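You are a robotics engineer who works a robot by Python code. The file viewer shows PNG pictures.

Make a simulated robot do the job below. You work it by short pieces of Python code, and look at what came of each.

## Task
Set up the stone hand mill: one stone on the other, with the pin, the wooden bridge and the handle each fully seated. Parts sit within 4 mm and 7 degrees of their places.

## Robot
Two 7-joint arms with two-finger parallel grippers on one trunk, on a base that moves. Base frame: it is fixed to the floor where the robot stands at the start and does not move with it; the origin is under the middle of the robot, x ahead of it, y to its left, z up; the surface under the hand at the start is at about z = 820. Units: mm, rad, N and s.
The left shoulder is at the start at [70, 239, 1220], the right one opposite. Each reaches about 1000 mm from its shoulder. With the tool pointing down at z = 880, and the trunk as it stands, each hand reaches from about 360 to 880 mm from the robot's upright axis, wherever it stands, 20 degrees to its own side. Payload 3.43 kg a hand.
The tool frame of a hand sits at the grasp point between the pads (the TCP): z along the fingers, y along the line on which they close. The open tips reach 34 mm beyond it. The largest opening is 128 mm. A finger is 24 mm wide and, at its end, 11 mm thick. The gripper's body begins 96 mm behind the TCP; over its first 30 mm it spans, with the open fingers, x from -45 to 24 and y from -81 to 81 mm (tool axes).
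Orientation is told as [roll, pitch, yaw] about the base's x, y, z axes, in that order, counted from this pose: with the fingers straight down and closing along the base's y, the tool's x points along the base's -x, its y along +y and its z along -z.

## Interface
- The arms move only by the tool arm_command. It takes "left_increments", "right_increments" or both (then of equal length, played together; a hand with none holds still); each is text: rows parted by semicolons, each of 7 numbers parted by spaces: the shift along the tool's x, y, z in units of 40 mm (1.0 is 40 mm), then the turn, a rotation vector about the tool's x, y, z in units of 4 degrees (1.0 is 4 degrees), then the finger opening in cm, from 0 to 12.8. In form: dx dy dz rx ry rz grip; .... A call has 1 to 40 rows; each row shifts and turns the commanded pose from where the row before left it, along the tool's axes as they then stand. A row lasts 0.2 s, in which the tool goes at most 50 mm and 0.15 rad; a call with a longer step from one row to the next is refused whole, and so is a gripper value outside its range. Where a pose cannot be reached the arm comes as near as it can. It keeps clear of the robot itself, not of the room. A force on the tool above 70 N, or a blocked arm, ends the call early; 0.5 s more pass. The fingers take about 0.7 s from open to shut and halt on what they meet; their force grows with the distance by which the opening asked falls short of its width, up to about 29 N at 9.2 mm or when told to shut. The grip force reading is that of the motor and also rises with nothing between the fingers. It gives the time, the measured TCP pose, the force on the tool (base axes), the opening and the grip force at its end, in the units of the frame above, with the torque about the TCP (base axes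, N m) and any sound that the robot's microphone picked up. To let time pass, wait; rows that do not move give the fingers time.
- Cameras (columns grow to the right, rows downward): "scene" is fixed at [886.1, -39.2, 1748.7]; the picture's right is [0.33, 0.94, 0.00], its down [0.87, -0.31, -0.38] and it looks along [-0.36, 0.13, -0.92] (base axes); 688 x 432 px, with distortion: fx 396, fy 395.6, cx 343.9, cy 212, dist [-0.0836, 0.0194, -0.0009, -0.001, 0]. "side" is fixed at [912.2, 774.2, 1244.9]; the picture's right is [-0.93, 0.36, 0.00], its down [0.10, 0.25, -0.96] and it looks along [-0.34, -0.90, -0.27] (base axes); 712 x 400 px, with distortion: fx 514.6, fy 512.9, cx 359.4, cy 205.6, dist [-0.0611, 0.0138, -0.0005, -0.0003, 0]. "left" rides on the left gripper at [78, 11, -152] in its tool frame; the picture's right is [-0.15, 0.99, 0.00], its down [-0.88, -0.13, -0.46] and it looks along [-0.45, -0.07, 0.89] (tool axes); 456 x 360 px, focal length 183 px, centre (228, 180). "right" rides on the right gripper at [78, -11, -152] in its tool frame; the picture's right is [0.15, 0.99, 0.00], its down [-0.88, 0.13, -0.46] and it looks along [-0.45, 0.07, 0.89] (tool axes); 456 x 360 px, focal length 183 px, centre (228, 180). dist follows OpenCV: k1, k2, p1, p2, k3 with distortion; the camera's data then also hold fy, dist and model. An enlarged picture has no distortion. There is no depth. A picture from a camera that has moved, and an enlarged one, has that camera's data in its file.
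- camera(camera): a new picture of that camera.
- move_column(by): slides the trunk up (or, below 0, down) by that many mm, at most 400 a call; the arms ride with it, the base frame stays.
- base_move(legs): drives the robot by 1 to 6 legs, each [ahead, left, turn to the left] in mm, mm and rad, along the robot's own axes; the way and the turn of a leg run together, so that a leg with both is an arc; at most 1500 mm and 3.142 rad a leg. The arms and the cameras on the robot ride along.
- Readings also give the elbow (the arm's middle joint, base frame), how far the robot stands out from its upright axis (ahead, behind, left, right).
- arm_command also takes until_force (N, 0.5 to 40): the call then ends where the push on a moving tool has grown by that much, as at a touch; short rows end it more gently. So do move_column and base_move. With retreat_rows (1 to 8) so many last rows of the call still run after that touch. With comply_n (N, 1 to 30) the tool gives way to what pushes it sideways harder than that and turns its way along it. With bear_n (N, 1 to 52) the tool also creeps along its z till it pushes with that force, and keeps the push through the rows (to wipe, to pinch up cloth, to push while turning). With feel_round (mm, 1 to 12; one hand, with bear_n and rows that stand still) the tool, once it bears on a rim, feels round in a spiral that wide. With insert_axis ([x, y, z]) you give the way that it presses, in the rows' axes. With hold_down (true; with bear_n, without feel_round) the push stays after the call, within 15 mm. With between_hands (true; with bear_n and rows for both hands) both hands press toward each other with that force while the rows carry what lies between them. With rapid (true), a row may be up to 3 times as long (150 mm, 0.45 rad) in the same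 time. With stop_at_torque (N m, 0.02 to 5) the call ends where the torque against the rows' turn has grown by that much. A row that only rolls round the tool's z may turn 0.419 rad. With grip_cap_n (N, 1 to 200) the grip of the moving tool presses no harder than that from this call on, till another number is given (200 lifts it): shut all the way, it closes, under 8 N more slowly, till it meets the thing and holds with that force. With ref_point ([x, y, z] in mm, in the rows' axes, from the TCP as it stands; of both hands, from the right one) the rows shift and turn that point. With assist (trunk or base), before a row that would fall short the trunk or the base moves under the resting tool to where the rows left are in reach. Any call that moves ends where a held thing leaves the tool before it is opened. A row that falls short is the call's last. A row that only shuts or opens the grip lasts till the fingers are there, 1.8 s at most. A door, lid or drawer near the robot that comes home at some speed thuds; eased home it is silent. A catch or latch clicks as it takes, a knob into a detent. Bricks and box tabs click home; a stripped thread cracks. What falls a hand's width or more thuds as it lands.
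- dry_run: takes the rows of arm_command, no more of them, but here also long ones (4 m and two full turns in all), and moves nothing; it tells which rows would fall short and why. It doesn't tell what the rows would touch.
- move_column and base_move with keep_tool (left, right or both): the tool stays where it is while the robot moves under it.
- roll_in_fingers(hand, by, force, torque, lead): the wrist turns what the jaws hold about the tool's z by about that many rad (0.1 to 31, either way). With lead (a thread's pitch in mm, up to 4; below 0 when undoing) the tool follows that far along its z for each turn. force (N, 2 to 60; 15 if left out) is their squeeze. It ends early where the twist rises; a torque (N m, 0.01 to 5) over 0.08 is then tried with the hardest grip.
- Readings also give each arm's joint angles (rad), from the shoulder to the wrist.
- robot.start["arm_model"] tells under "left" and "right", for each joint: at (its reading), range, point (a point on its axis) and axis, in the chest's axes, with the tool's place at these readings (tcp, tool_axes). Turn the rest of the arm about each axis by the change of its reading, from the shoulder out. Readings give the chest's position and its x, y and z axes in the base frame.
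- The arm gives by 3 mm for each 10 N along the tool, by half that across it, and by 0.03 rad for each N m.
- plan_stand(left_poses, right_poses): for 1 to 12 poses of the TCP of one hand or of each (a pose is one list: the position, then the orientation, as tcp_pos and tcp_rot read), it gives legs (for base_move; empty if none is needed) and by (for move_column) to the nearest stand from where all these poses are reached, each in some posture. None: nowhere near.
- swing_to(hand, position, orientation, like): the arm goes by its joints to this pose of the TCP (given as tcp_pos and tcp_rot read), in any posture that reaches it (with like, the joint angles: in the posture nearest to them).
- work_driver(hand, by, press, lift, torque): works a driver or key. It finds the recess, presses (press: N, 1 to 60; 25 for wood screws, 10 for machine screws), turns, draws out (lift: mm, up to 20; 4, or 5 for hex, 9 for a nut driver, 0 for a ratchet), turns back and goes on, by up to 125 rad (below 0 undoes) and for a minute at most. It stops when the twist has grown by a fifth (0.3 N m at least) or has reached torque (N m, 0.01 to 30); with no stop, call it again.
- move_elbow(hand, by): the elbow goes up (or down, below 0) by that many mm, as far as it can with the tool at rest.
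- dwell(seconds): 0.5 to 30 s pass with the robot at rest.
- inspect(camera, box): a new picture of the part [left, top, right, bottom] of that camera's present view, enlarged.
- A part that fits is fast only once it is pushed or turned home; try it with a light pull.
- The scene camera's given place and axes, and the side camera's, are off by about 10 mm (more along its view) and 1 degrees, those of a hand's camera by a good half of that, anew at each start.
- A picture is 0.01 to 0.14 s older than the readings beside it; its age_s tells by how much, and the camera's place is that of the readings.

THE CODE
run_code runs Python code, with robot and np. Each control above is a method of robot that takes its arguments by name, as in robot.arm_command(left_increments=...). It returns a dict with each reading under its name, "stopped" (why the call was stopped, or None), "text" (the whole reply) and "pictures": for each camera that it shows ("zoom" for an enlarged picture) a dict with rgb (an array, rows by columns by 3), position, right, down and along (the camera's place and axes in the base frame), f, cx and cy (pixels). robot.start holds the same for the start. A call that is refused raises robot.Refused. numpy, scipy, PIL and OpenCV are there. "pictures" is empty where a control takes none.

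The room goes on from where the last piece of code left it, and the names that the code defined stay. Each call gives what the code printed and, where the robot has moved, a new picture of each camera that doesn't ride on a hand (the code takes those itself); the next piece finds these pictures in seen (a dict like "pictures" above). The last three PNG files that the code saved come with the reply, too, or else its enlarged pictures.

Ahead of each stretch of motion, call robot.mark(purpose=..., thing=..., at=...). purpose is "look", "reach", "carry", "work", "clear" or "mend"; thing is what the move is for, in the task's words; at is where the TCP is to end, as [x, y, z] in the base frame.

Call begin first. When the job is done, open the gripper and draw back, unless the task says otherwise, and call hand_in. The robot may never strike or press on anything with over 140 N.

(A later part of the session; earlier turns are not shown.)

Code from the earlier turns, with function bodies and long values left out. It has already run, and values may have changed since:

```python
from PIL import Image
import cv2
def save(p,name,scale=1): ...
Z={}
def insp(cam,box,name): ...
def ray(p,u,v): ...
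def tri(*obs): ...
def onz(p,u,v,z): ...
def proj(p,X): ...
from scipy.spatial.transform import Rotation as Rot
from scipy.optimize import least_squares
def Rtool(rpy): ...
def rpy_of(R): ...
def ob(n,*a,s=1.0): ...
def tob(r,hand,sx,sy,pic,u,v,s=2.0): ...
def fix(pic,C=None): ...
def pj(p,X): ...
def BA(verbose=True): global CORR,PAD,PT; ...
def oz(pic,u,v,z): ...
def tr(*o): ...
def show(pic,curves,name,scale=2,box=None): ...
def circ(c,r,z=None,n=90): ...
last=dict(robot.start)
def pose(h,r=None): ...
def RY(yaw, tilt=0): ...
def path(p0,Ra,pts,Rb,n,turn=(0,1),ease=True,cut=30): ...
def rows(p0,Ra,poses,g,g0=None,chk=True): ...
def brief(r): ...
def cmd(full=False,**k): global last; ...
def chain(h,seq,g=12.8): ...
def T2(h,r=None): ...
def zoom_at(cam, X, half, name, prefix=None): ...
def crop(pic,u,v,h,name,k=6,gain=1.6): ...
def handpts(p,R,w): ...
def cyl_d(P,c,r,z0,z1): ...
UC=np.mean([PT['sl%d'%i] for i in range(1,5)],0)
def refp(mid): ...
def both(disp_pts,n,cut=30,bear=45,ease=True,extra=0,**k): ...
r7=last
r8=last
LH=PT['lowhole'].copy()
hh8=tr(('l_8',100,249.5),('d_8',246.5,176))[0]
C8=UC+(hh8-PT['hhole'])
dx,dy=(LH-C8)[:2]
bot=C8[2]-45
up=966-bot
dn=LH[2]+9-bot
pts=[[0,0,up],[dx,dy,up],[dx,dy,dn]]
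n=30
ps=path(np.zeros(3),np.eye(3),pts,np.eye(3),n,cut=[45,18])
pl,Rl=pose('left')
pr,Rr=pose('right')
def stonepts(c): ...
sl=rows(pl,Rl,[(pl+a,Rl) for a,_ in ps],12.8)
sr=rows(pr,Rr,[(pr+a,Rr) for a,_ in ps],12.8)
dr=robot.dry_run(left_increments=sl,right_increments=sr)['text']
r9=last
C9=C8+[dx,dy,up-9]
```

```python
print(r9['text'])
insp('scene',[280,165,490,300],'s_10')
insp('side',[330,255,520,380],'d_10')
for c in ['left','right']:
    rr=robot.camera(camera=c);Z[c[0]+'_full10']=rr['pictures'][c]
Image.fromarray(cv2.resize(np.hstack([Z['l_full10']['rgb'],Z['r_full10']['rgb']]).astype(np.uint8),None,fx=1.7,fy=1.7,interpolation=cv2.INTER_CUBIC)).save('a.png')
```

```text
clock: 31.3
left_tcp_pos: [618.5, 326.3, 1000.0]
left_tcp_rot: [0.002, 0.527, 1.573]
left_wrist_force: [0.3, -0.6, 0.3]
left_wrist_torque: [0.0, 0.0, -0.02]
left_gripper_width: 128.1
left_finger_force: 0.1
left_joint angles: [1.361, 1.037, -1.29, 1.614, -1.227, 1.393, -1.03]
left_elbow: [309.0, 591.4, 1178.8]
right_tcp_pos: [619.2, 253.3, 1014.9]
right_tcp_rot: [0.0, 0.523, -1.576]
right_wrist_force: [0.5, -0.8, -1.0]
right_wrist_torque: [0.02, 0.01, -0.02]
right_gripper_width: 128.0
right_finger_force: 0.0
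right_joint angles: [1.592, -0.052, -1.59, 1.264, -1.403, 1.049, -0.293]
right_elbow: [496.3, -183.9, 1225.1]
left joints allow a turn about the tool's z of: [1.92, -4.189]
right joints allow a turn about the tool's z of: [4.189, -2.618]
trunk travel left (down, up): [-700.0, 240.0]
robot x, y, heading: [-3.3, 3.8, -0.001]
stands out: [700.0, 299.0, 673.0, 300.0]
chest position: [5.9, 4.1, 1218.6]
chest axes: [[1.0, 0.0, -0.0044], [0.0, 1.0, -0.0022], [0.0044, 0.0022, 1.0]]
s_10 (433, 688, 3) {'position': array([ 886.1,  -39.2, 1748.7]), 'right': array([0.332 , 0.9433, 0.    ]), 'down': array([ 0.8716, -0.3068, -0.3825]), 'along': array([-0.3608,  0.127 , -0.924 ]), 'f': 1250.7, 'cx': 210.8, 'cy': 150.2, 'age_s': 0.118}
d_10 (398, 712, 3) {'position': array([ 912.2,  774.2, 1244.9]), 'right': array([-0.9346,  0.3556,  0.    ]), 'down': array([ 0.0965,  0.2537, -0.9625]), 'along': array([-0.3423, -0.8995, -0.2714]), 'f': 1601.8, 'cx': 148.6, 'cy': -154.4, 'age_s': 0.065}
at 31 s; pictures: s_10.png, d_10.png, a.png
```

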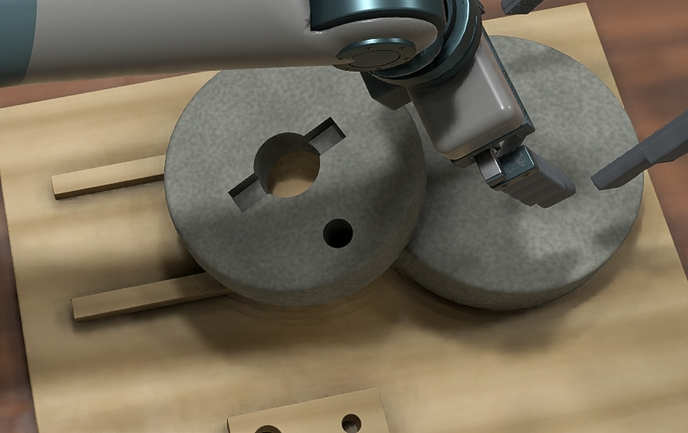

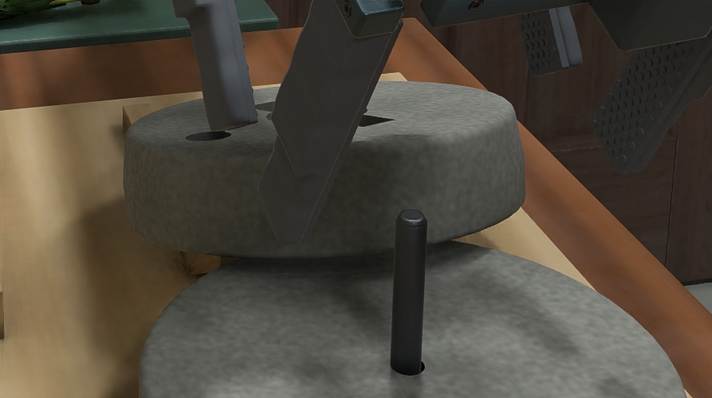

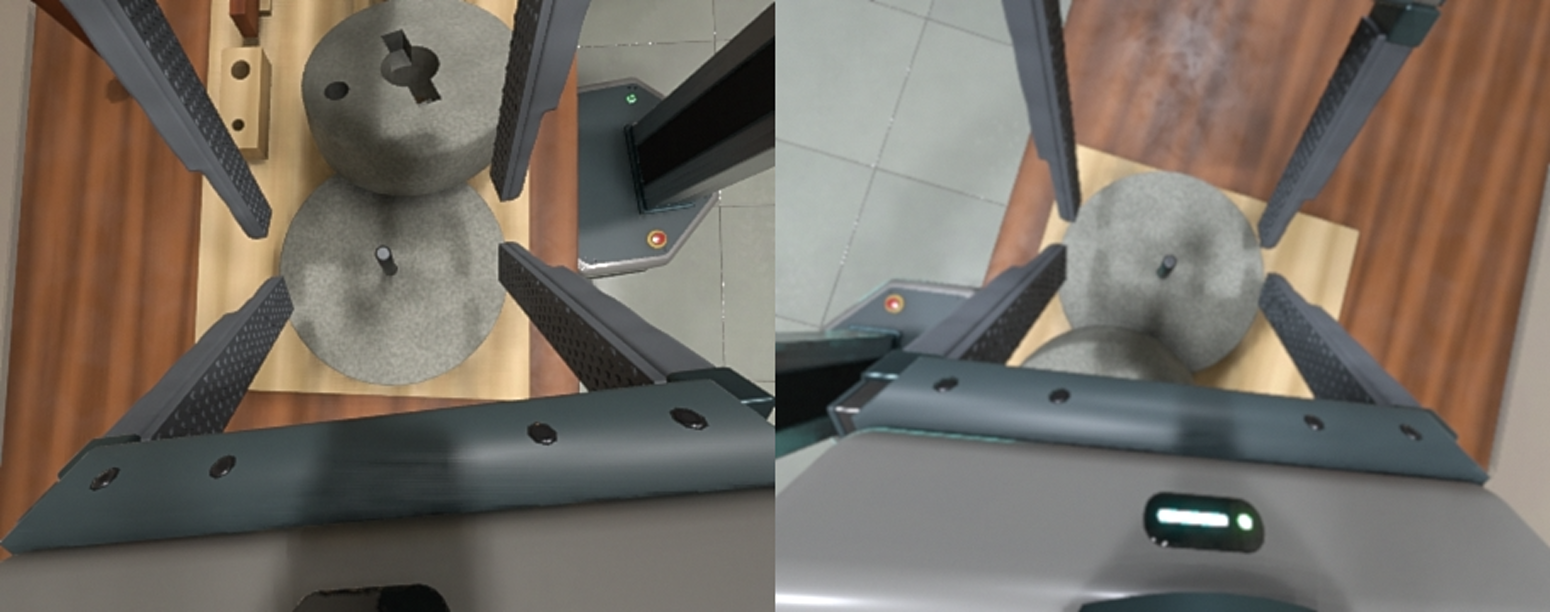

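```python
insp('left',[170,0,300,102],'l_10')
insp('scene',[320,178,420,268],'s_10b')
# slip between l_7 and l_8: track the top face's texture, solve the stone's pose in the hand
def gray(pic): return cv2.cvtColor(Z[pic]['rgb'].astype(np.uint8),cv2.COLOR_RGB2GRAY)
g7,g8=gray('l_7'),gray('l_8')
pts7=cv2.goodFeaturesToTrack(g7,400,0.005,8)[:,0]
W=np.array([oz('l_7',u,v,UC[2]) for u,v in pts7])
rad=np.linalg.norm(W[:,:2]-UC[:2],axis=1);sdv=(PT['sl1']+PT['sl2']-PT['sl3']-PT['sl4'])[:2];sdv/=np.linalg.norm(sdv)
lat=np.abs((W[:,:2]-UC[:2])@np.array([sdv[1],-sdv[0]]))
ok=(rad<85)&(rad>30)&((lat>15)|(rad>53))&(np.linalg.norm(W[:,:2]-PT['hhole'][:2],axis=1)>16)
p8,stt,err=cv2.calcOpticalFlowPyrLK(g7,g8,pts7[ok].astype(np.float32),None,winSize=(21,21),maxLevel=2)
m=stt[:,0]==1;Wk=np.array([ray(fix('l_7'),u,v)[0]+ray(fix('l_7'),u,v)[1]*(UC[2]-ray(fix('l_7'),u,v)[0][2])/ray(fix('l_7'),u,v)[1][2] for u,v in pts7[ok]])[m];p8=p8[m]
F8=fix('l_8')
S=least_squares(lambda x:(pj(F8,(Wk-UC)@Rot.from_rotvec(x[3:]).as_matrix().T+UC+x[:3])-p8).ravel(),[0,0,15,0,0,0],loss='soft_l1',f_scale=0.3)
print(len(Wk),S.x[:3].round(2),np.degrees(S.x[3:]).round(2),np.std(S.fun))
Rs=Rot.from_rotvec(S.x[3:]).as_matrix()
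for h in ['left','right']:
  for sy in (-1,1):
    a,Ra=pose(h,r7);b,Rb=pose(h,r8);c=np.array([12,sy*64,34])
    print(h,sy,(a+Ra@c-UC).round(2),(Rs.T@(b+Rb@c-UC-S.x[:3])).round(2))
```

```text
l_10 (360, 456, 3) {'position': array([ 607.6,  336. , 1169.2]), 'right': array([-0.9898,  0.1232, -0.0708]), 'down': array([ 0.1269,  0.9906, -0.0506]), 'along': array([ 0.064 , -0.059 , -0.9962]), 'f': 642.7, 'cx': 203.4, 'cy': 631.4, 'age_s': 0.035}
s_10b (433, 688, 3) {'position': array([ 886.1,  -39.2, 1748.7]), 'right': array([0.332 , 0.9433, 0.    ]), 'down': array([ 0.8716, -0.3068, -0.3825]), 'along': array([-0.3608,  0.127 , -0.924 ]), 'f': 1894.1, 'cx': 218.1, 'cy': 163.4, 'age_s': 0.118}
74 [ 1.23  0.5  15.02] [ 0.72  0.4  -0.27] 0.11305686979538786
left -1 [ 65.26  69.93 -29.56] [ 65.11  69.49 -27.94]
left 1 [-62.73  69.76 -29.33] [-62.89  69.37 -27.81]
right -1 [-64.1  -68.96 -27.7 ] [-63.35 -69.46 -28.38]
right 1 [ 63.9  -68.42 -28.04] [ 64.65 -68.6  -28.86]
at 31 s; pictures: l_10.png, s_10b.png
```

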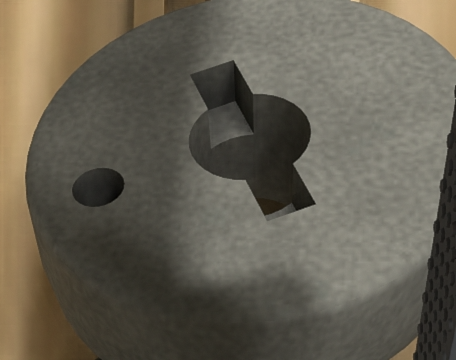

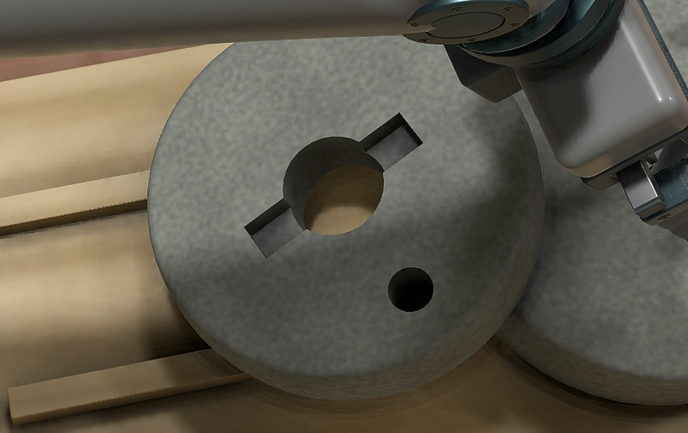

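```python
MODEL={n:PT[n]-UC for n in ['sl1','sl2','sl3','sl4','hhole']}
for n in MODEL: MODEL[n][2]=0
def stone_fit(obs,x0):
    def res(x):
        R=Rot.from_rotvec(x[3:]).as_matrix()
        return np.concatenate([(pj(fix(pic),x[:3]+R@MODEL[n])-[u,v]) for n,pic,u,v in obs])
    S=least_squares(res,x0,x_scale=[1,1,1,.01,.01,.01]);R=Rot.from_rotvec(S.x[3:]).as_matrix()
    print('centre',S.x[:3].round(1),'rotvec deg',np.degrees(S.x[3:]).round(2),'axis',R[:,2].round(3),'rms',np.std(S.fun).round(2))
    return S.x[:3],R
obs=[('sl1','s_10b',401,112.5),('sl2','s_10b',423.5,141.5),('sl3','s_10b',244,228.5),('sl4','s_10b',267,259),('hhole','s_10b',411,289),
('sl1','l_10',315.5,204),('sl2','l_10',269,221),('sl3','l_10',234.5,60.5),('sl4','l_10',190,74),('hhole','l_10',98,187),('hhole','d_10',208.5,135.5)]
Cs,Rs=stone_fit(obs,[590,130,900,0.25,0,0])
print('low hole now',oz('d_10',409,367,LH[2]),oz('l_9',297,235,LH[2]),LH,'pin top',tr(('l_9',284.5,210),('d_10',411,214.5)))
def scirc(C,R,r,z,n=120): return circ([0,0,z],r,None,n)@R.T+C
bt=scirc(Cs,Rs,94,-45);print('bottom rim z',bt[:,2].min(),bt[:,2].max(),bt[bt[:,2].argmin()],bt[bt[:,2].argmax()])
show('d_10',[scirc(Cs,Rs,94,-45),scirc(Cs,Rs,96,-23),circ(LH,104,LH[2]-3),scirc(Cs,Rs,24.4,0)],'a.png')
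show('s_10',[scirc(Cs,Rs,94,-45),scirc(Cs,Rs,96,-23),circ(LH,104,LH[2]-3),circ(LH,105,828),scirc(Cs,Rs,24.4,0)],'b.png')
print('battens',[oz('s_10',u,v,842.5) for u,v in [(51,177),(53,194),(72,298),(75,316)]])
```

```text
centre [583.2 128.  910. ] rotvec deg [15.98 -0.47 -3.33] axis [-0.016 -0.275  0.961] rms 0.86
low hole now [621.1 289.  878.3] [621.5 287.7 878.3] [621.26789083 287.79595071 878.29059029] pin top (array([622.3, 286.8, 943.3]), [0.5, 0.5])
bottom rim z 840.8429428130719 892.6077515907637 [578.65600658  50.12100474 840.84294281] [589.21870225 230.54504425 892.60775159]
battens [array([505.3, -33.2, 842.5]), array([519.3, -35.9, 842.5]), array([603. , -47.1, 842.5]), array([616.9, -49.2, 842.5])]
at 31 s; pictures: a.png, b.png
```

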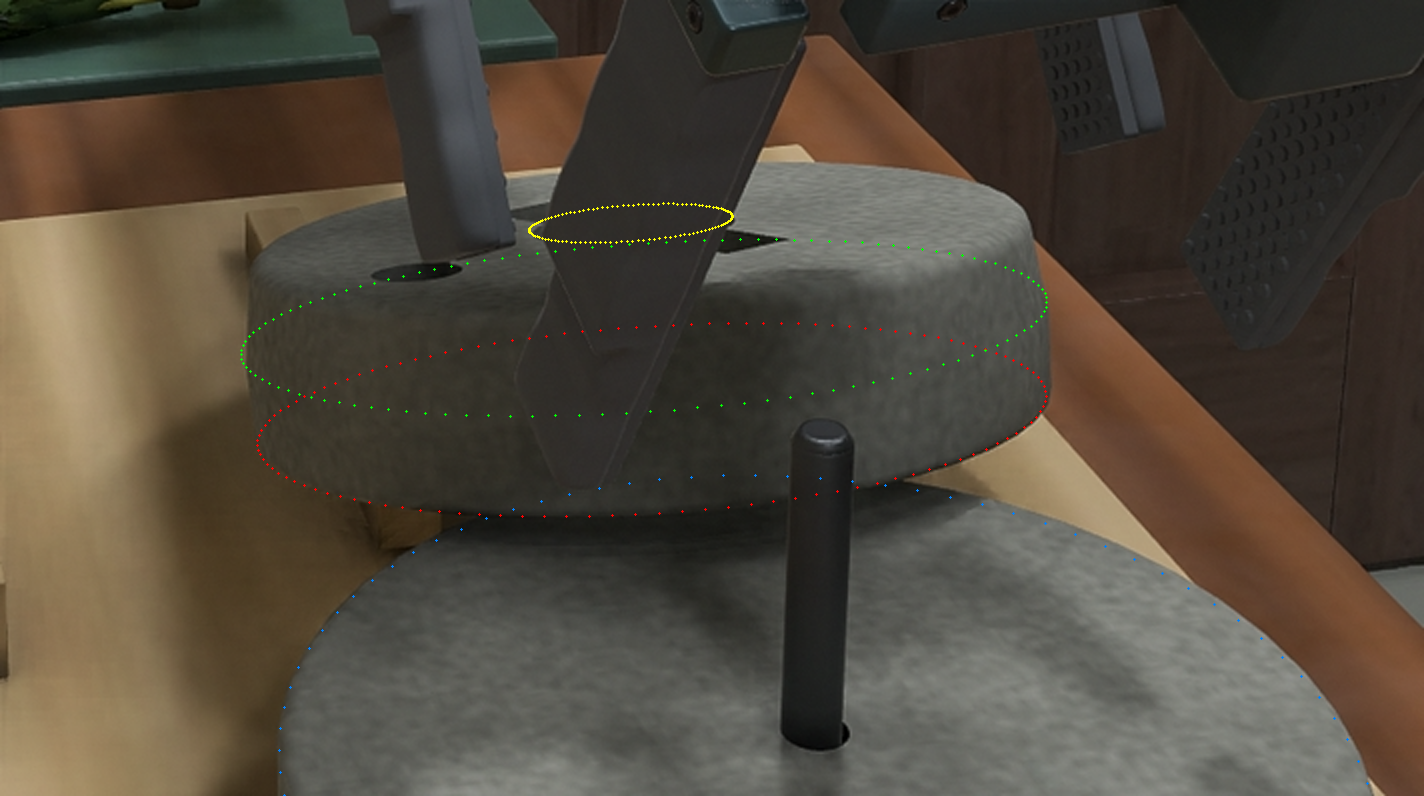

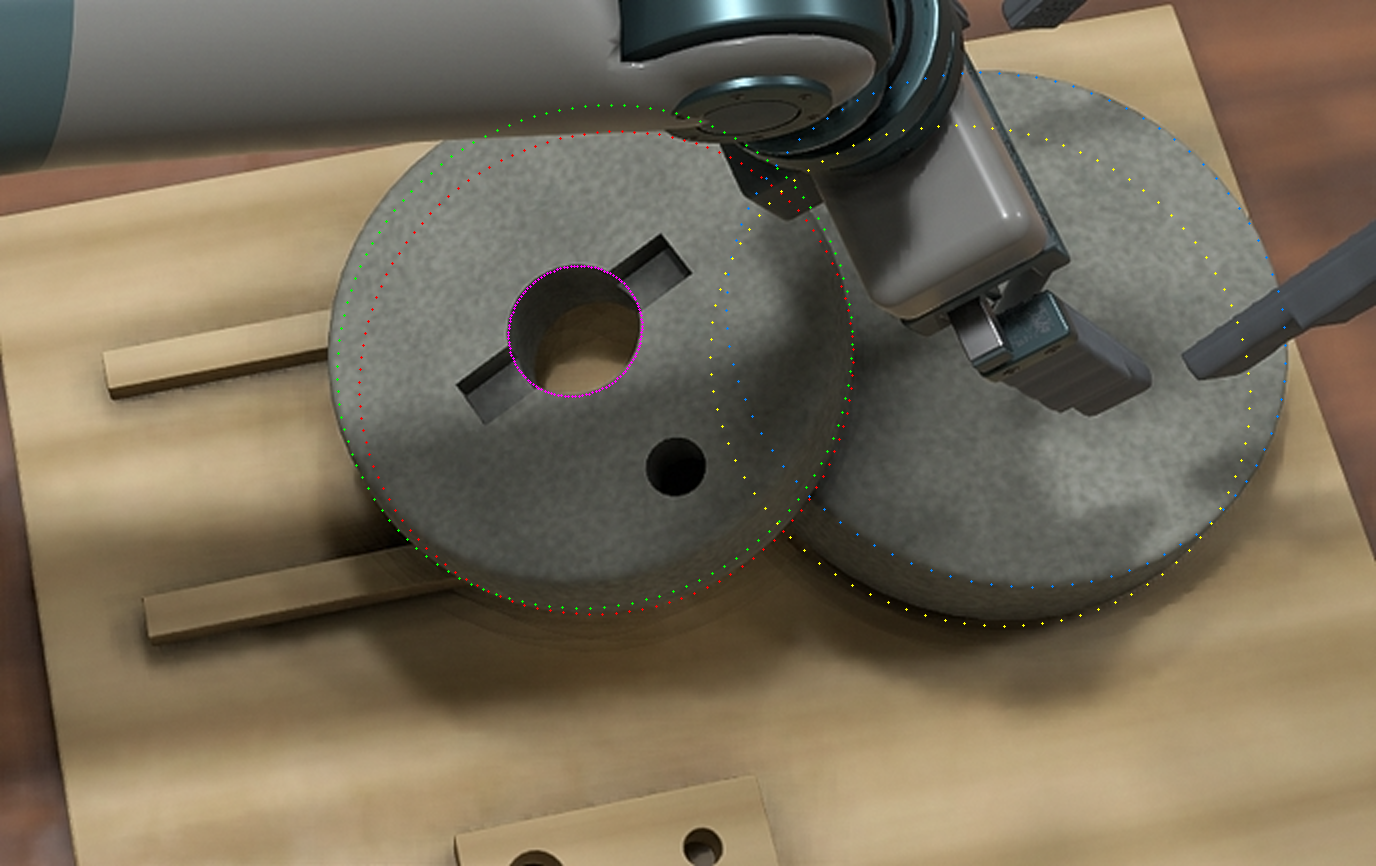

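```python
for h in ['left','right']:
    Rc=pose(h,r9)[1];Rm=pose(h,r8)[1]
    print(h,'lift as run',(Rc@Rm.T@np.array([0,0,up])).round(1),'cross as run',(Rc@Rm.T@np.array([dx,dy,0])).round(1))
def fingerbox(p,R,w,tip):
    P=[]
    for sy in(-1,1):
        for x in(-12,12):
            for y in (w/2,w/2+11): P.append([x,sy*y,tip])
    return p+np.array(P)@R.T
p,R=pose('left',r8)
show('d_8',[fingerbox(p,R,128,34),fingerbox(p,R,128,37.4),scirc(UC+S.x[:3] if False else UC+[1.2,.5,15],Rot.from_rotvec(np.radians([.72,.4,-.27])).as_matrix(),94,-45),scirc(UC+[1.2,.5,15],Rot.from_rotvec(np.radians([.72,.4,-.27])).as_matrix(),95,-35)],'a.png')
im=Image.open('a.png');im.crop((420,380,1300,760)).resize((1760,760),Image.LANCZOS).save('a.png')
```

```text
left lift as run [ -0.7   7.4 109. ] cross as run [ 43.3 246.3 -16.5]
right lift as run [ -1.2  -7.3 109. ] cross as run [ 46.4 245.7  17. ]
at 31 s; pictures: a.png
```

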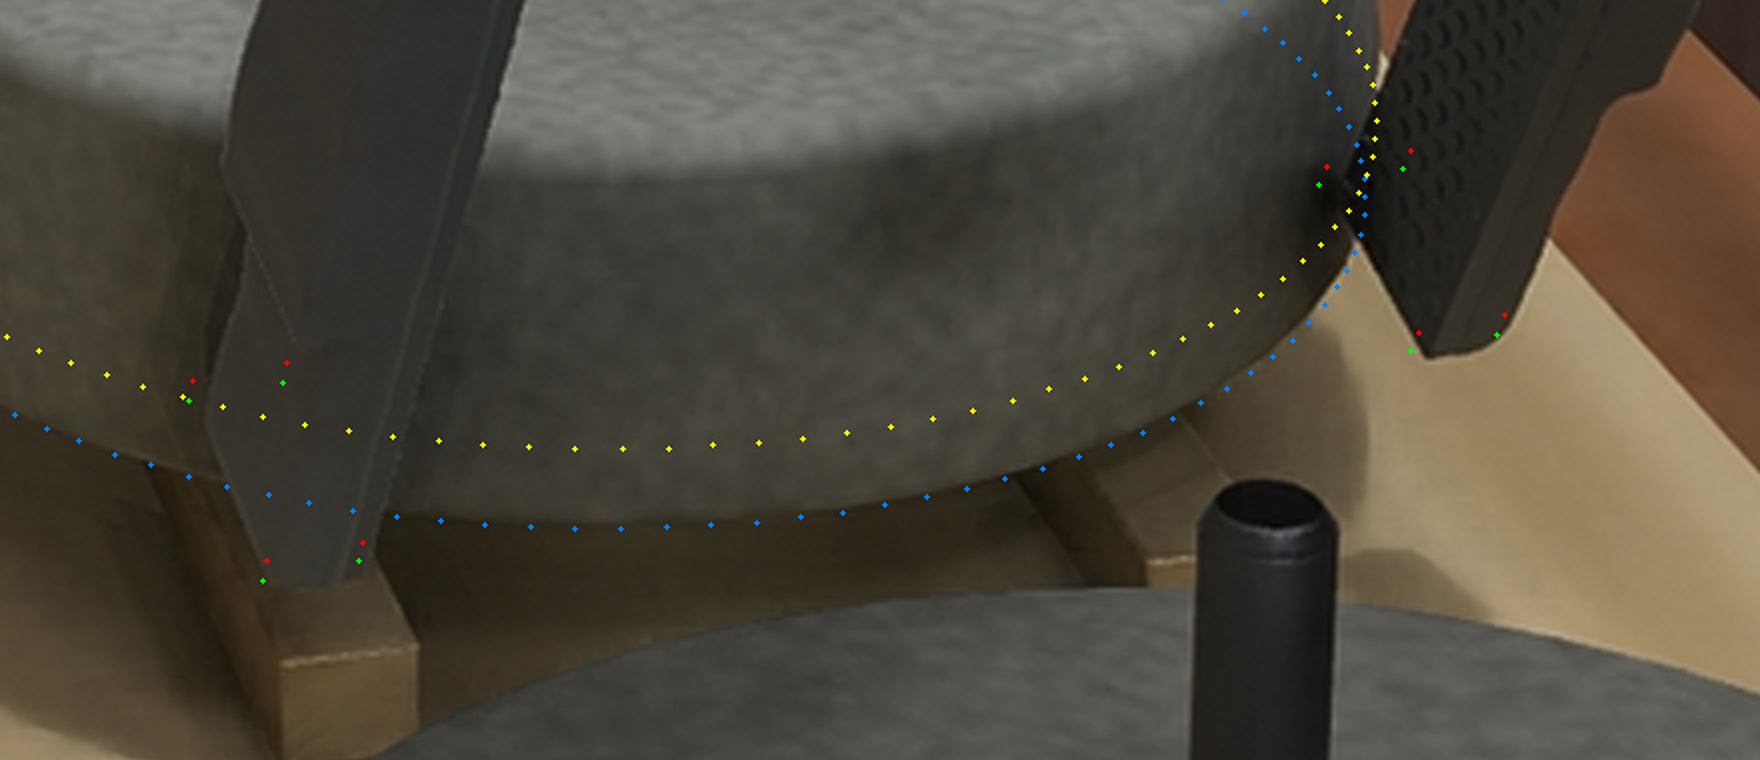

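```python
az=84
ax=Rs[:,2];uh=np.array([np.cos(np.radians(az)),np.sin(np.radians(az)),0]);u=uh-ax*(uh@ax);u/=np.linalg.norm(u)
RL=RY(az,-30);RR=RY(az-180,-30)
Cc=Cs-35*ax
cor=np.array([12,0,38.])
gl=Cc+70*u-RL@cor;gr=Cc-70*u-RR@cor
print('grasp',gl,gr)
pl,Rl=pose('left');pr,Rr=pose('right')
n=16
psl=path(pl,Rl,[gl+22*u+[0,0,45],gl+7*u],RL,n,cut=30)
psr=path(pr,Rr,[[590,60,1005],gr-30*u+[0,0,60],gr-7*u],RR,n,cut=[60,30])
def hp(p,R):
    P=handpts(p,R,128);return np.vstack([P,fingerbox(p,R,128,38.5)])
def st_d(P): return cyl_d((P-Cs)@Rs,[0,0],95.5,-45,0)
for nm,ps_ in (('L',psl),('R',psr)):
    print(nm,[(round(cyl_d(hp(a,b),LH,6,878,945)),round(cyl_d(hp(a,b),LH,105,828,878.5)),round(st_d(hp(a,b))),round(hp(a,b)[:,2].min())) for a,b in ps_])
print(fingerbox(gr-7*u,RR,128,38.5).round(1))
sl=rows(pl,Rl,psl,12.8);sr=rows(pr,Rr,psr,12.8)
print(robot.dry_run(left_increments=sl,right_increments=sr)['text'])
```

```text
grasp [594.13714874 233.7203343  922.4995945 ] [573.41579152  41.44822866 883.99594174]
L [(61, 81, 86, 960), (59, 80, 82, 958), (54, 77, 75, 956), (50, 74, 68, 953), (46, 71, 60, 949), (44, 68, 52, 946), (44, 64, 44, 943), (45, 60, 37, 938), (44, 54, 29, 932), (45, 47, 23, 925), (46, 38, 17, 917), (44, 29, 13, 908), (43, 20, 9, 899), (45, 13, 7, 891), (43, 8, 5, 887), (43, 7, 4, 885)]
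R [(69, 97, 57, 975), (71, 96, 49, 975), (77, 95, 41, 974), (89, 94, 40, 972), (106, 95, 46, 971), (127, 100, 51, 970), (149, 111, 56, 969), (172, 121, 60, 965), (193, 130, 59, 957), (212, 136, 52, 943), (227, 140, 38, 924), (238, 143, 24, 901), (238, 139, 6, 877), (231, 132, 5, 859), (227, 128, 5, 847), (226, 126, 4, 843)]
[[510.   50.3 842.7]
 [499.   51.4 842.7]
 [512.1  70.9 854.7]
 [501.2  72.1 854.7]
 [637.3  36.9 842.7]
 [648.2  35.7 842.7]
 [639.4  57.5 854.7]
 [650.4  56.4 854.7]]
every row is in reach
at 31 s; pictures: scene, side
```

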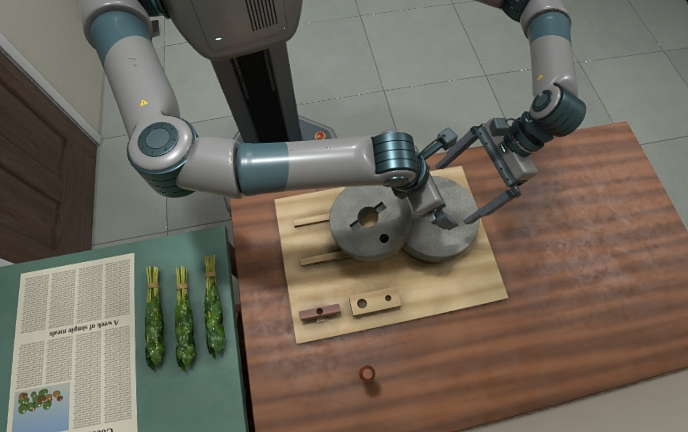

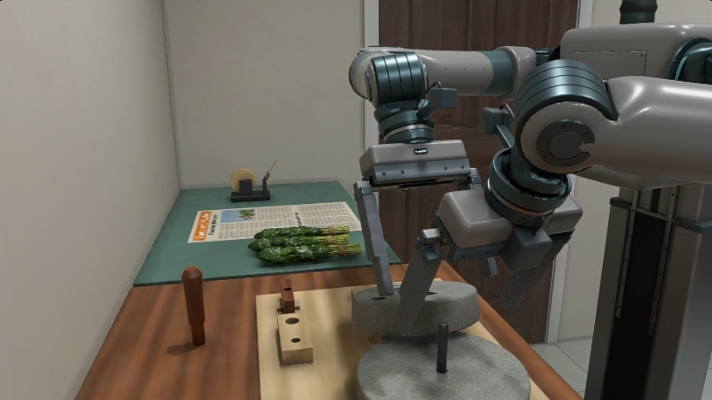

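```python
n=17
psl=path(pl,Rl,[gl+24*u+[0,0,45],gl+8*u],RL,n,cut=30)
psr=path(pr,Rr,[[590,40,1000],gr-45*uh+[0,0,55],gr-9*u+[0,0,1]],RR,n,cut=[60,30])
print([round(st_d(hp(a,b))) for a,b in psr])
robot.mark(purpose='mend',thing='upper stone',at=[round(x) for x in gl])
r=cmd(left_increments=rows(pl,Rl,psl,12.8),right_increments=rows(pr,Rr,psr,12.8))
r11=last
print('goal',psl[-1][0].round(1),psr[-1][0].round(1))
zoom_at('scene',Cs,100,'s_11')
zoom_at('side',Cs-[0,0,20],100,'d_11')
for c in ['left','right']:
    rr=robot.camera(camera=c);Z[c[0]+'_full11']=rr['pictures'][c]
Image.fromarray(cv2.resize(np.hstack([Z['l_full11']['rgb'],Z['r_full11']['rgb']]).astype(np.uint8),None,fx=1.7,fy=1.7,interpolation=cv2.INTER_CUBIC)).save('a.png')
```

```text
[57, 50, 41, 38, 44, 48, 53, 59, 62, 61, 53, 44, 27, 13, 9, 7, 6]
stopped: None clock 35.2
left [595.8, 242.2, 923.5] [0.001, 0.525, 1.47] F [0.0, 0.2, -0.5] T [0.01, -0.02, 0.01] w 128.1 gf 0.0 q [1.257, 0.942, -1.349, 1.724, -1.33, 1.251, -0.983] elb [336.4, 569.2, 1138.7]
right [573.3, 31.6, 883.6] [0.004, 0.522, -1.668] F [0.1, -0.5, 0.6] T [0.01, 0.01, 0.01] w 128.0 gf 0.1 q [1.429, 0.468, -1.73, 1.822, -1.7, 0.867, -0.117] elb [462.0, -405.5, 1155.2]
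goal [595.  241.4 924.7] [572.5  32.8 882.5]
s_11 f 1344.8 target at [342.3 218.5]
d_11 f 1794.0 target at [355.3 198.4]
at 35 s; pictures: scene, side, s_11.png, d_11.png, a.png
```

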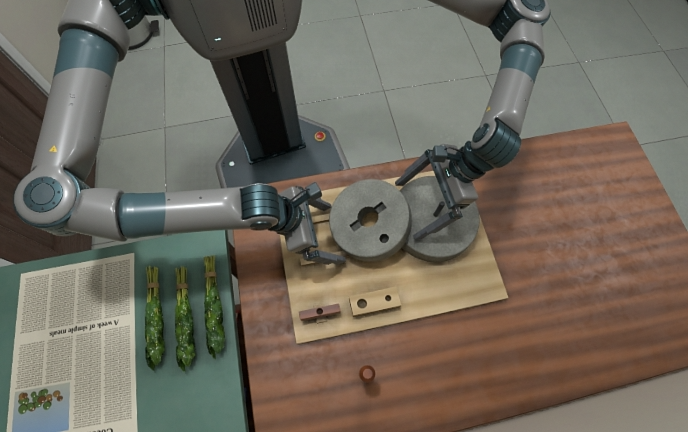

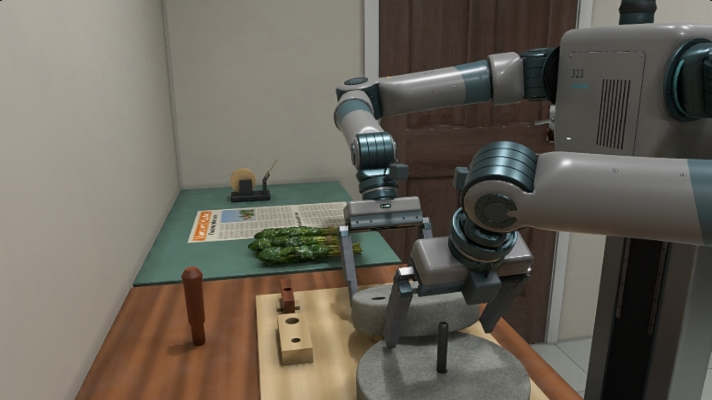

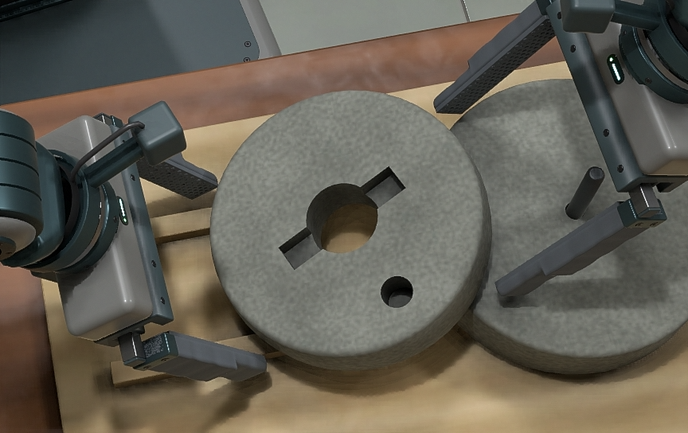

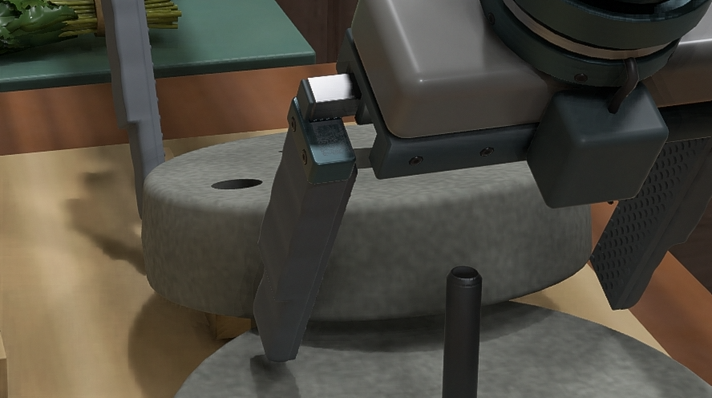

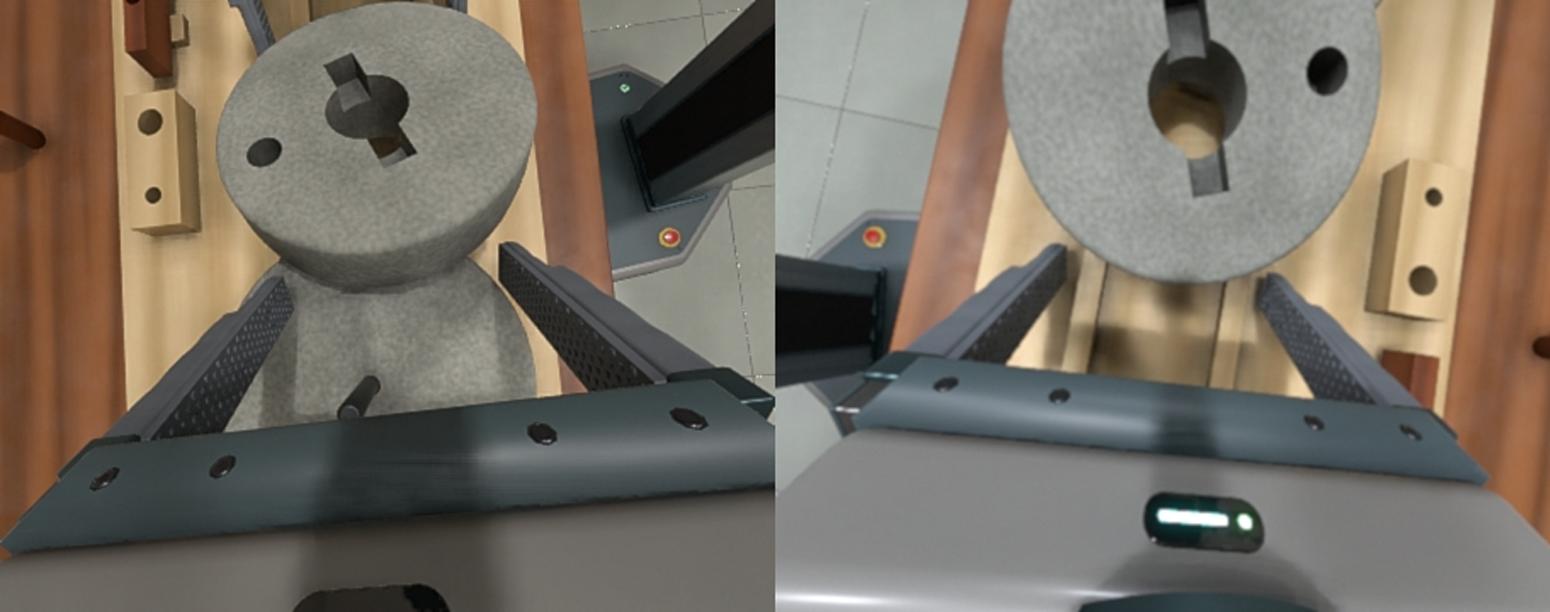

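```python
CR={h:pose(h,r11)[1] for h in ['left','right']}  # commanded orientations
zoom_at('left',Cs+[15,0,0],90,'l_11')
zoom_at('right',Cs+[15,0,0],100,'r_11')
def to_st(X): return ((np.array(X)-Cs)@Rs).round(1)
def cam_dir_pt(pic,uv): return (pic,)+tuple(uv)
print('L rear corner',to_st(tr(('d_11',590,258),('s_11',434,104))[0]),tr(('d_11',590,258),('s_11',434,104)))
print('L rear low',tr(('d_11',612,309),('s_11',441,113)))
for h in ['left','right']:
    p,R=pose(h);print(h,to_st(fingerbox(p,R,128,38))[[2,6]], fingerbox(p,R,128,38)[[0,2]].round(1))
p,R=pose('left');p2,R2=pose('right')
show('d_11',[fingerbox(p,R,128,38),fingerbox(p2,R2,128,38),scirc(Cs,Rs,94,-45),scirc(Cs,Rs,95,-35)],'a.png')
show('s_11',[fingerbox(p,R,128,38),fingerbox(p2,R2,128,38),scirc(Cs,Rs,94,-45),scirc(Cs,Rs,95,-35)],'b.png')
```

```text
l_11 f 464.2 target at [228.3 169.4]
r_11 f 417.8 target at [228.2 136.9]
L rear corner [-65.5  82.7 -36.4] (array([523.1, 221.2, 897.8]), [3.0, 3.0])
L rear low (array([520.4, 230.3, 878.3]), [0.5, 0.5])
left [[ 68.5  75.7 -35.6]
 [-59.3  81.  -37. ]] [[658.6 227.1 884.5]
 [656.5 206.5 896.6]]
right [[-66.9 -77.1 -33.6]
 [ 61.  -82.  -31.8]] [[510.6  46.4 844.5]
 [512.6  67.1 856.4]]
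at 35 s; pictures: r_11.png, a.png, b.png
```

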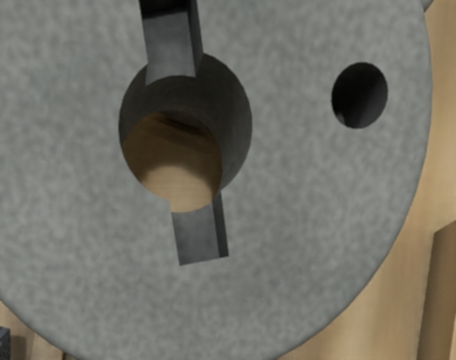

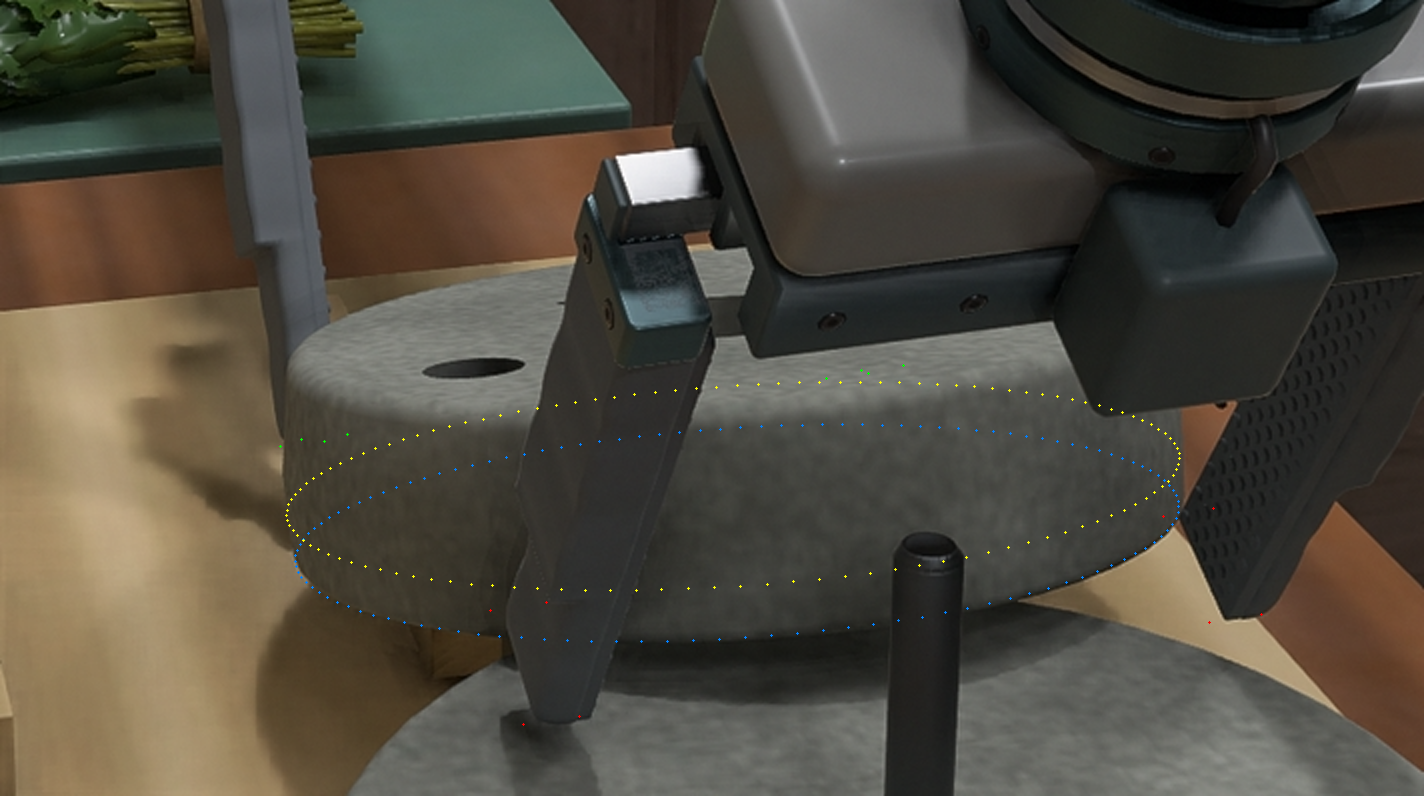

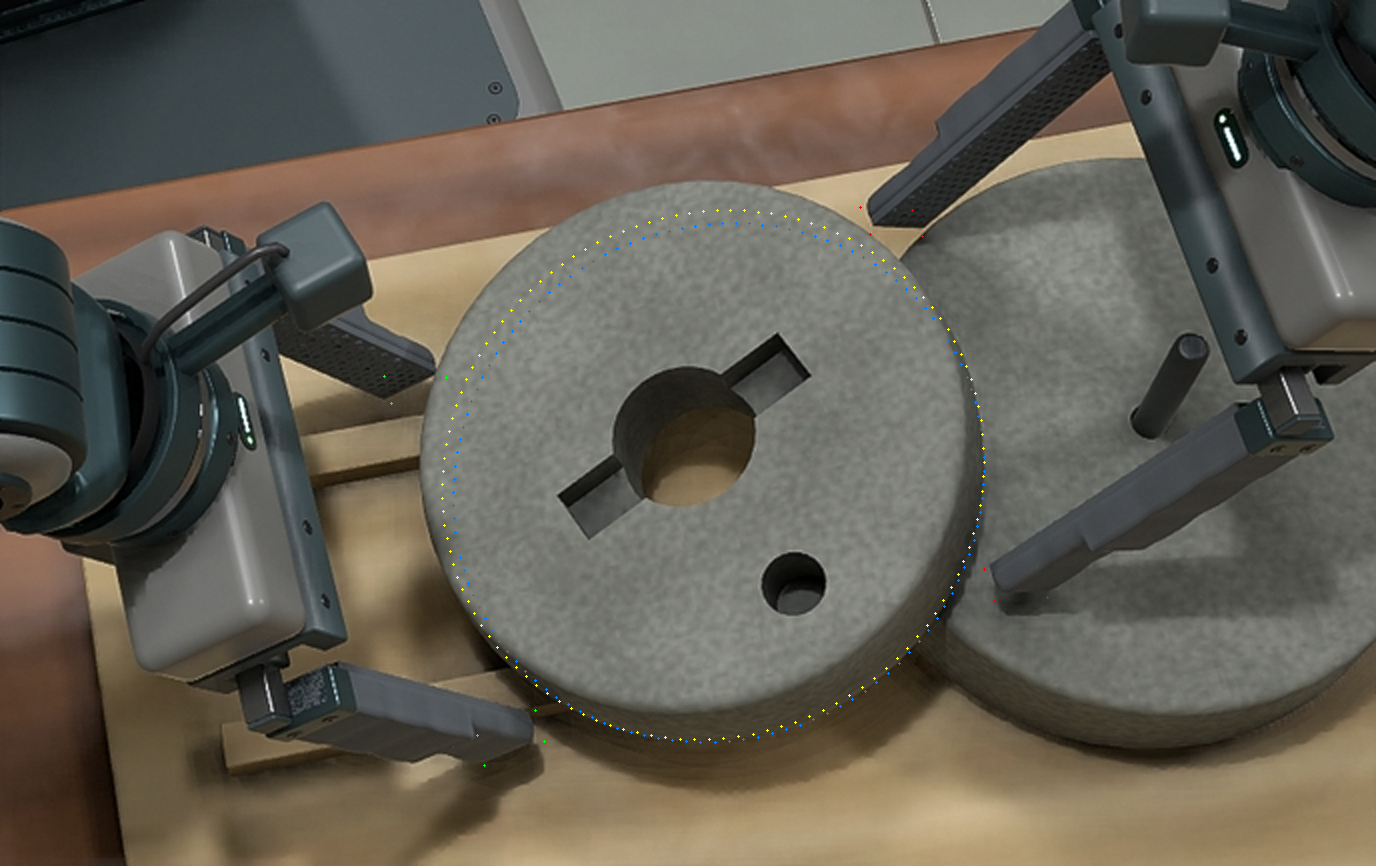

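```python
def two(dl,dr,bear=52,mid=None,g=12.8,**k):
    # dl, dr: lists of world displacements from the call's start; rows in the COMMANDED tool axes
    z=np.zeros(3)
    sl=rows(z,CR['left'],[(np.array(a,float),CR['left']) for a in dl],g);sr=rows(z,CR['right'],[(np.array(a,float),CR['right']) for a in dr],g)
    if bear is None: return cmd(left_increments=sl,right_increments=sr,**k)
    pl,_=pose('left');pr,_=pose('right')
    rp=[float(x) for x in (CR['right'].T@((pl-pr)/2)).round(1)]
    return cmd(left_increments=sl,right_increments=sr,between_hands=True,bear_n=bear,ref_point=rp,**k)
robot.mark(purpose='mend',thing='upper stone',at=[round(x) for x in gl])
r=two([[0,0,-0.5]]*12,[[0,0,-3]]*12,full=True)
r12=last
zoom_at('scene',Cs,100,'s_12')
zoom_at('side',Cs-[0,0,20],100,'d_12')
zoom_at('left',Cs+[15,0,0],90,'l_12')
zoom_at('right',Cs+[15,0,0],100,'r_12')
```

```text
clock: 37.8
left_tcp_pos: [593.2, 230.3, 921.6]
left_tcp_rot: [0.005, 0.478, 1.476]
left_wrist_force: [0.4, 51.7, 9.9]
left_mean force: [1.68, 35.63, 6.9]
left_wrist_torque: [1.01, -0.02, -0.34]
left_gripper_width: 128.2
left_finger_force: 0.5
left_joint angles: [1.271, 0.913, -1.363, 1.744, -1.386, 1.267, -0.911]
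left_elbow: [346.0, 558.8, 1140.4]
right_tcp_pos: [573.6, 45.5, 883.3]
right_tcp_rot: [0.001, 0.459, -1.664]
right_wrist_force: [-10.5, -51.2, -0.1]
right_mean force: [-7.35, -35.45, -0.34]
right_wrist_torque: [-1.31, 0.09, 0.31]
right_gripper_width: 128.1
right_finger_force: 0.1
right_joint angles: [1.449, 0.405, -1.733, 1.778, -1.688, 0.932, -0.096]
right_elbow: [473.3, -382.3, 1166.1]
left joints allow a turn about the tool's z of: [2.094, -4.014]
right joints allow a turn about the tool's z of: [3.142, -2.793]
trunk travel left (down, up): [-700.0, 240.0]
robot x, y, heading: [-3.3, 3.8, -0.001]
stands out: [680.0, 299.0, 639.0, 446.0]
chest position: [2.6, 2.3, 1217.4]
chest axes: [[1.0, 0.0001, -0.0024], [-0.0001, 1.0, -0.0012], [0.0024, 0.0012, 1.0]]
s_12 f 1344.8 target at [342.3 218.5]
d_12 f 1794.0 target at [355.3 198.4]
l_12 f 464.2 target at [230.1 180.8]
r_12 f 417.8 target at [228.5 170.5]
at 38 s; pictures: scene, side, d_12.png, l_12.png, r_12.png
```

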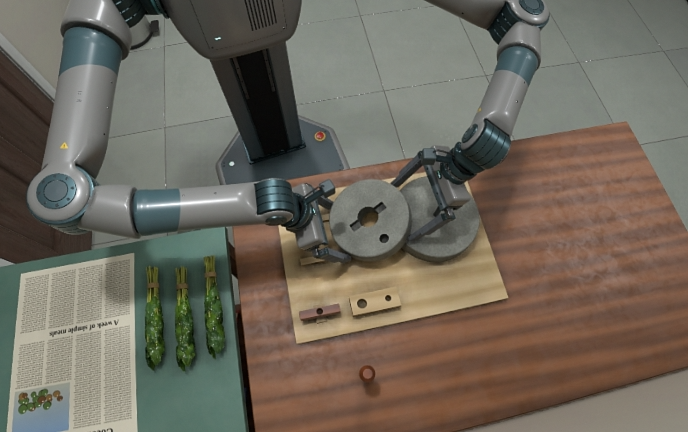

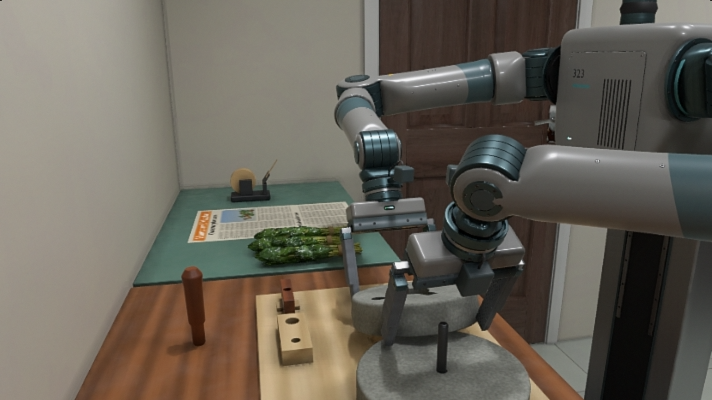

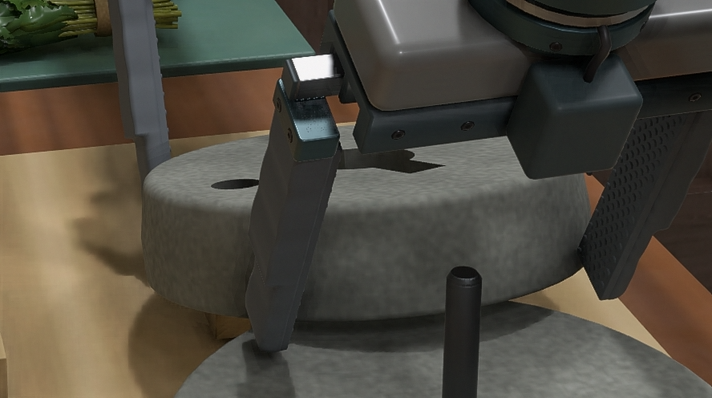

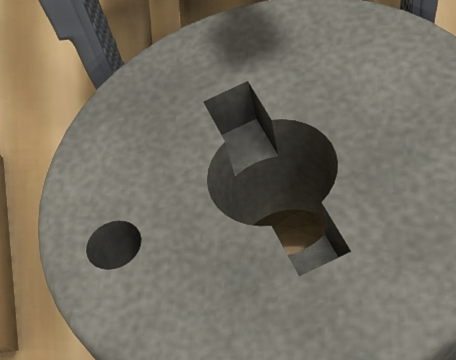

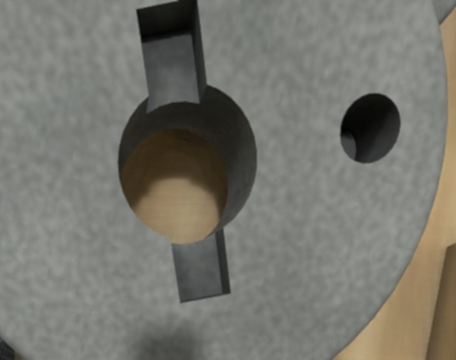

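```python
n=13
t=np.array([a[2] for a,_ in path(np.zeros(3),np.eye(3),[[0,0,1.]],np.eye(3),n)])
sep=136.5*(np.cos(np.radians(16*(1-t)))-np.cos(np.radians(16)))
dl=[np.array([0,0,17*a])+uh*s/2 for a,s in zip(t,sep)];dr=[np.array([0,0,52*a])-uh*s/2 for a,s in zip(t,sep)]
dl+=[dl[-1]]*2;dr+=[dr[-1]]*2
robot.mark(purpose='mend',thing='upper stone',at=[594,232,930])
r=two(dl,dr,full=True)
r13=last
Cg=np.array([584,138,928])
zoom_at('scene',Cg,100,'s_13')
zoom_at('side',Cg-[0,0,20],100,'d_13')
zoom_at('left',Cg+[15,0,0],90,'l_13')
zoom_at('right',Cg+[15,0,0],100,'r_13')
```

```text
clock: 41.1
left_tcp_pos: [594.1, 231.9, 924.9]
left_tcp_rot: [0.007, 0.45, 1.481]
left_wrist_force: [6.4, 52.2, -15.4]
left_mean force: [6.47, 51.94, -12.67]
left_wrist_torque: [1.69, -0.14, -0.2]
left_gripper_width: 128.3
left_finger_force: 0.9
left_joint angles: [1.288, 0.915, -1.367, 1.763, -1.4, 1.288, -0.883]
left_elbow: [345.8, 559.2, 1145.3]
right_tcp_pos: [575.5, 43.9, 930.1]
right_tcp_rot: [-0.006, 0.441, -1.668]
right_wrist_force: [-6.7, -52.0, -13.9]
right_mean force: [-6.83, -51.97, -13.35]
right_wrist_torque: [-1.66, 0.14, 0.49]
right_gripper_width: 128.3
right_finger_force: 0.4
right_joint angles: [1.518, 0.414, -1.691, 1.815, -1.621, 1.004, -0.079]
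right_elbow: [474.4, -382.2, 1191.9]
left joints allow a turn about the tool's z of: [2.094, -4.014]
right joints allow a turn about the tool's z of: [3.142, -2.793]
trunk travel left (down, up): [-700.0, 240.0]
robot x, y, heading: [-3.3, 3.8, -0.001]
stands out: [682.0, 299.0, 640.0, 447.0]
chest position: [8.7, 1.2, 1218.4]
chest axes: [[1.0, 0.0, -0.007], [0.0, 1.0, -0.0016], [0.007, 0.0016, 1.0]]
s_13 f 1344.8 target at [344.9 218. ]
d_13 f 1796.7 target at [354.4 198.2]
l_13 f 464.2 target at [228.8 177.7]
r_13 f 417.8 target at [230.3 171.9]
at 41 s; pictures: scene, side, d_13.png, l_13.png, r_13.png
```

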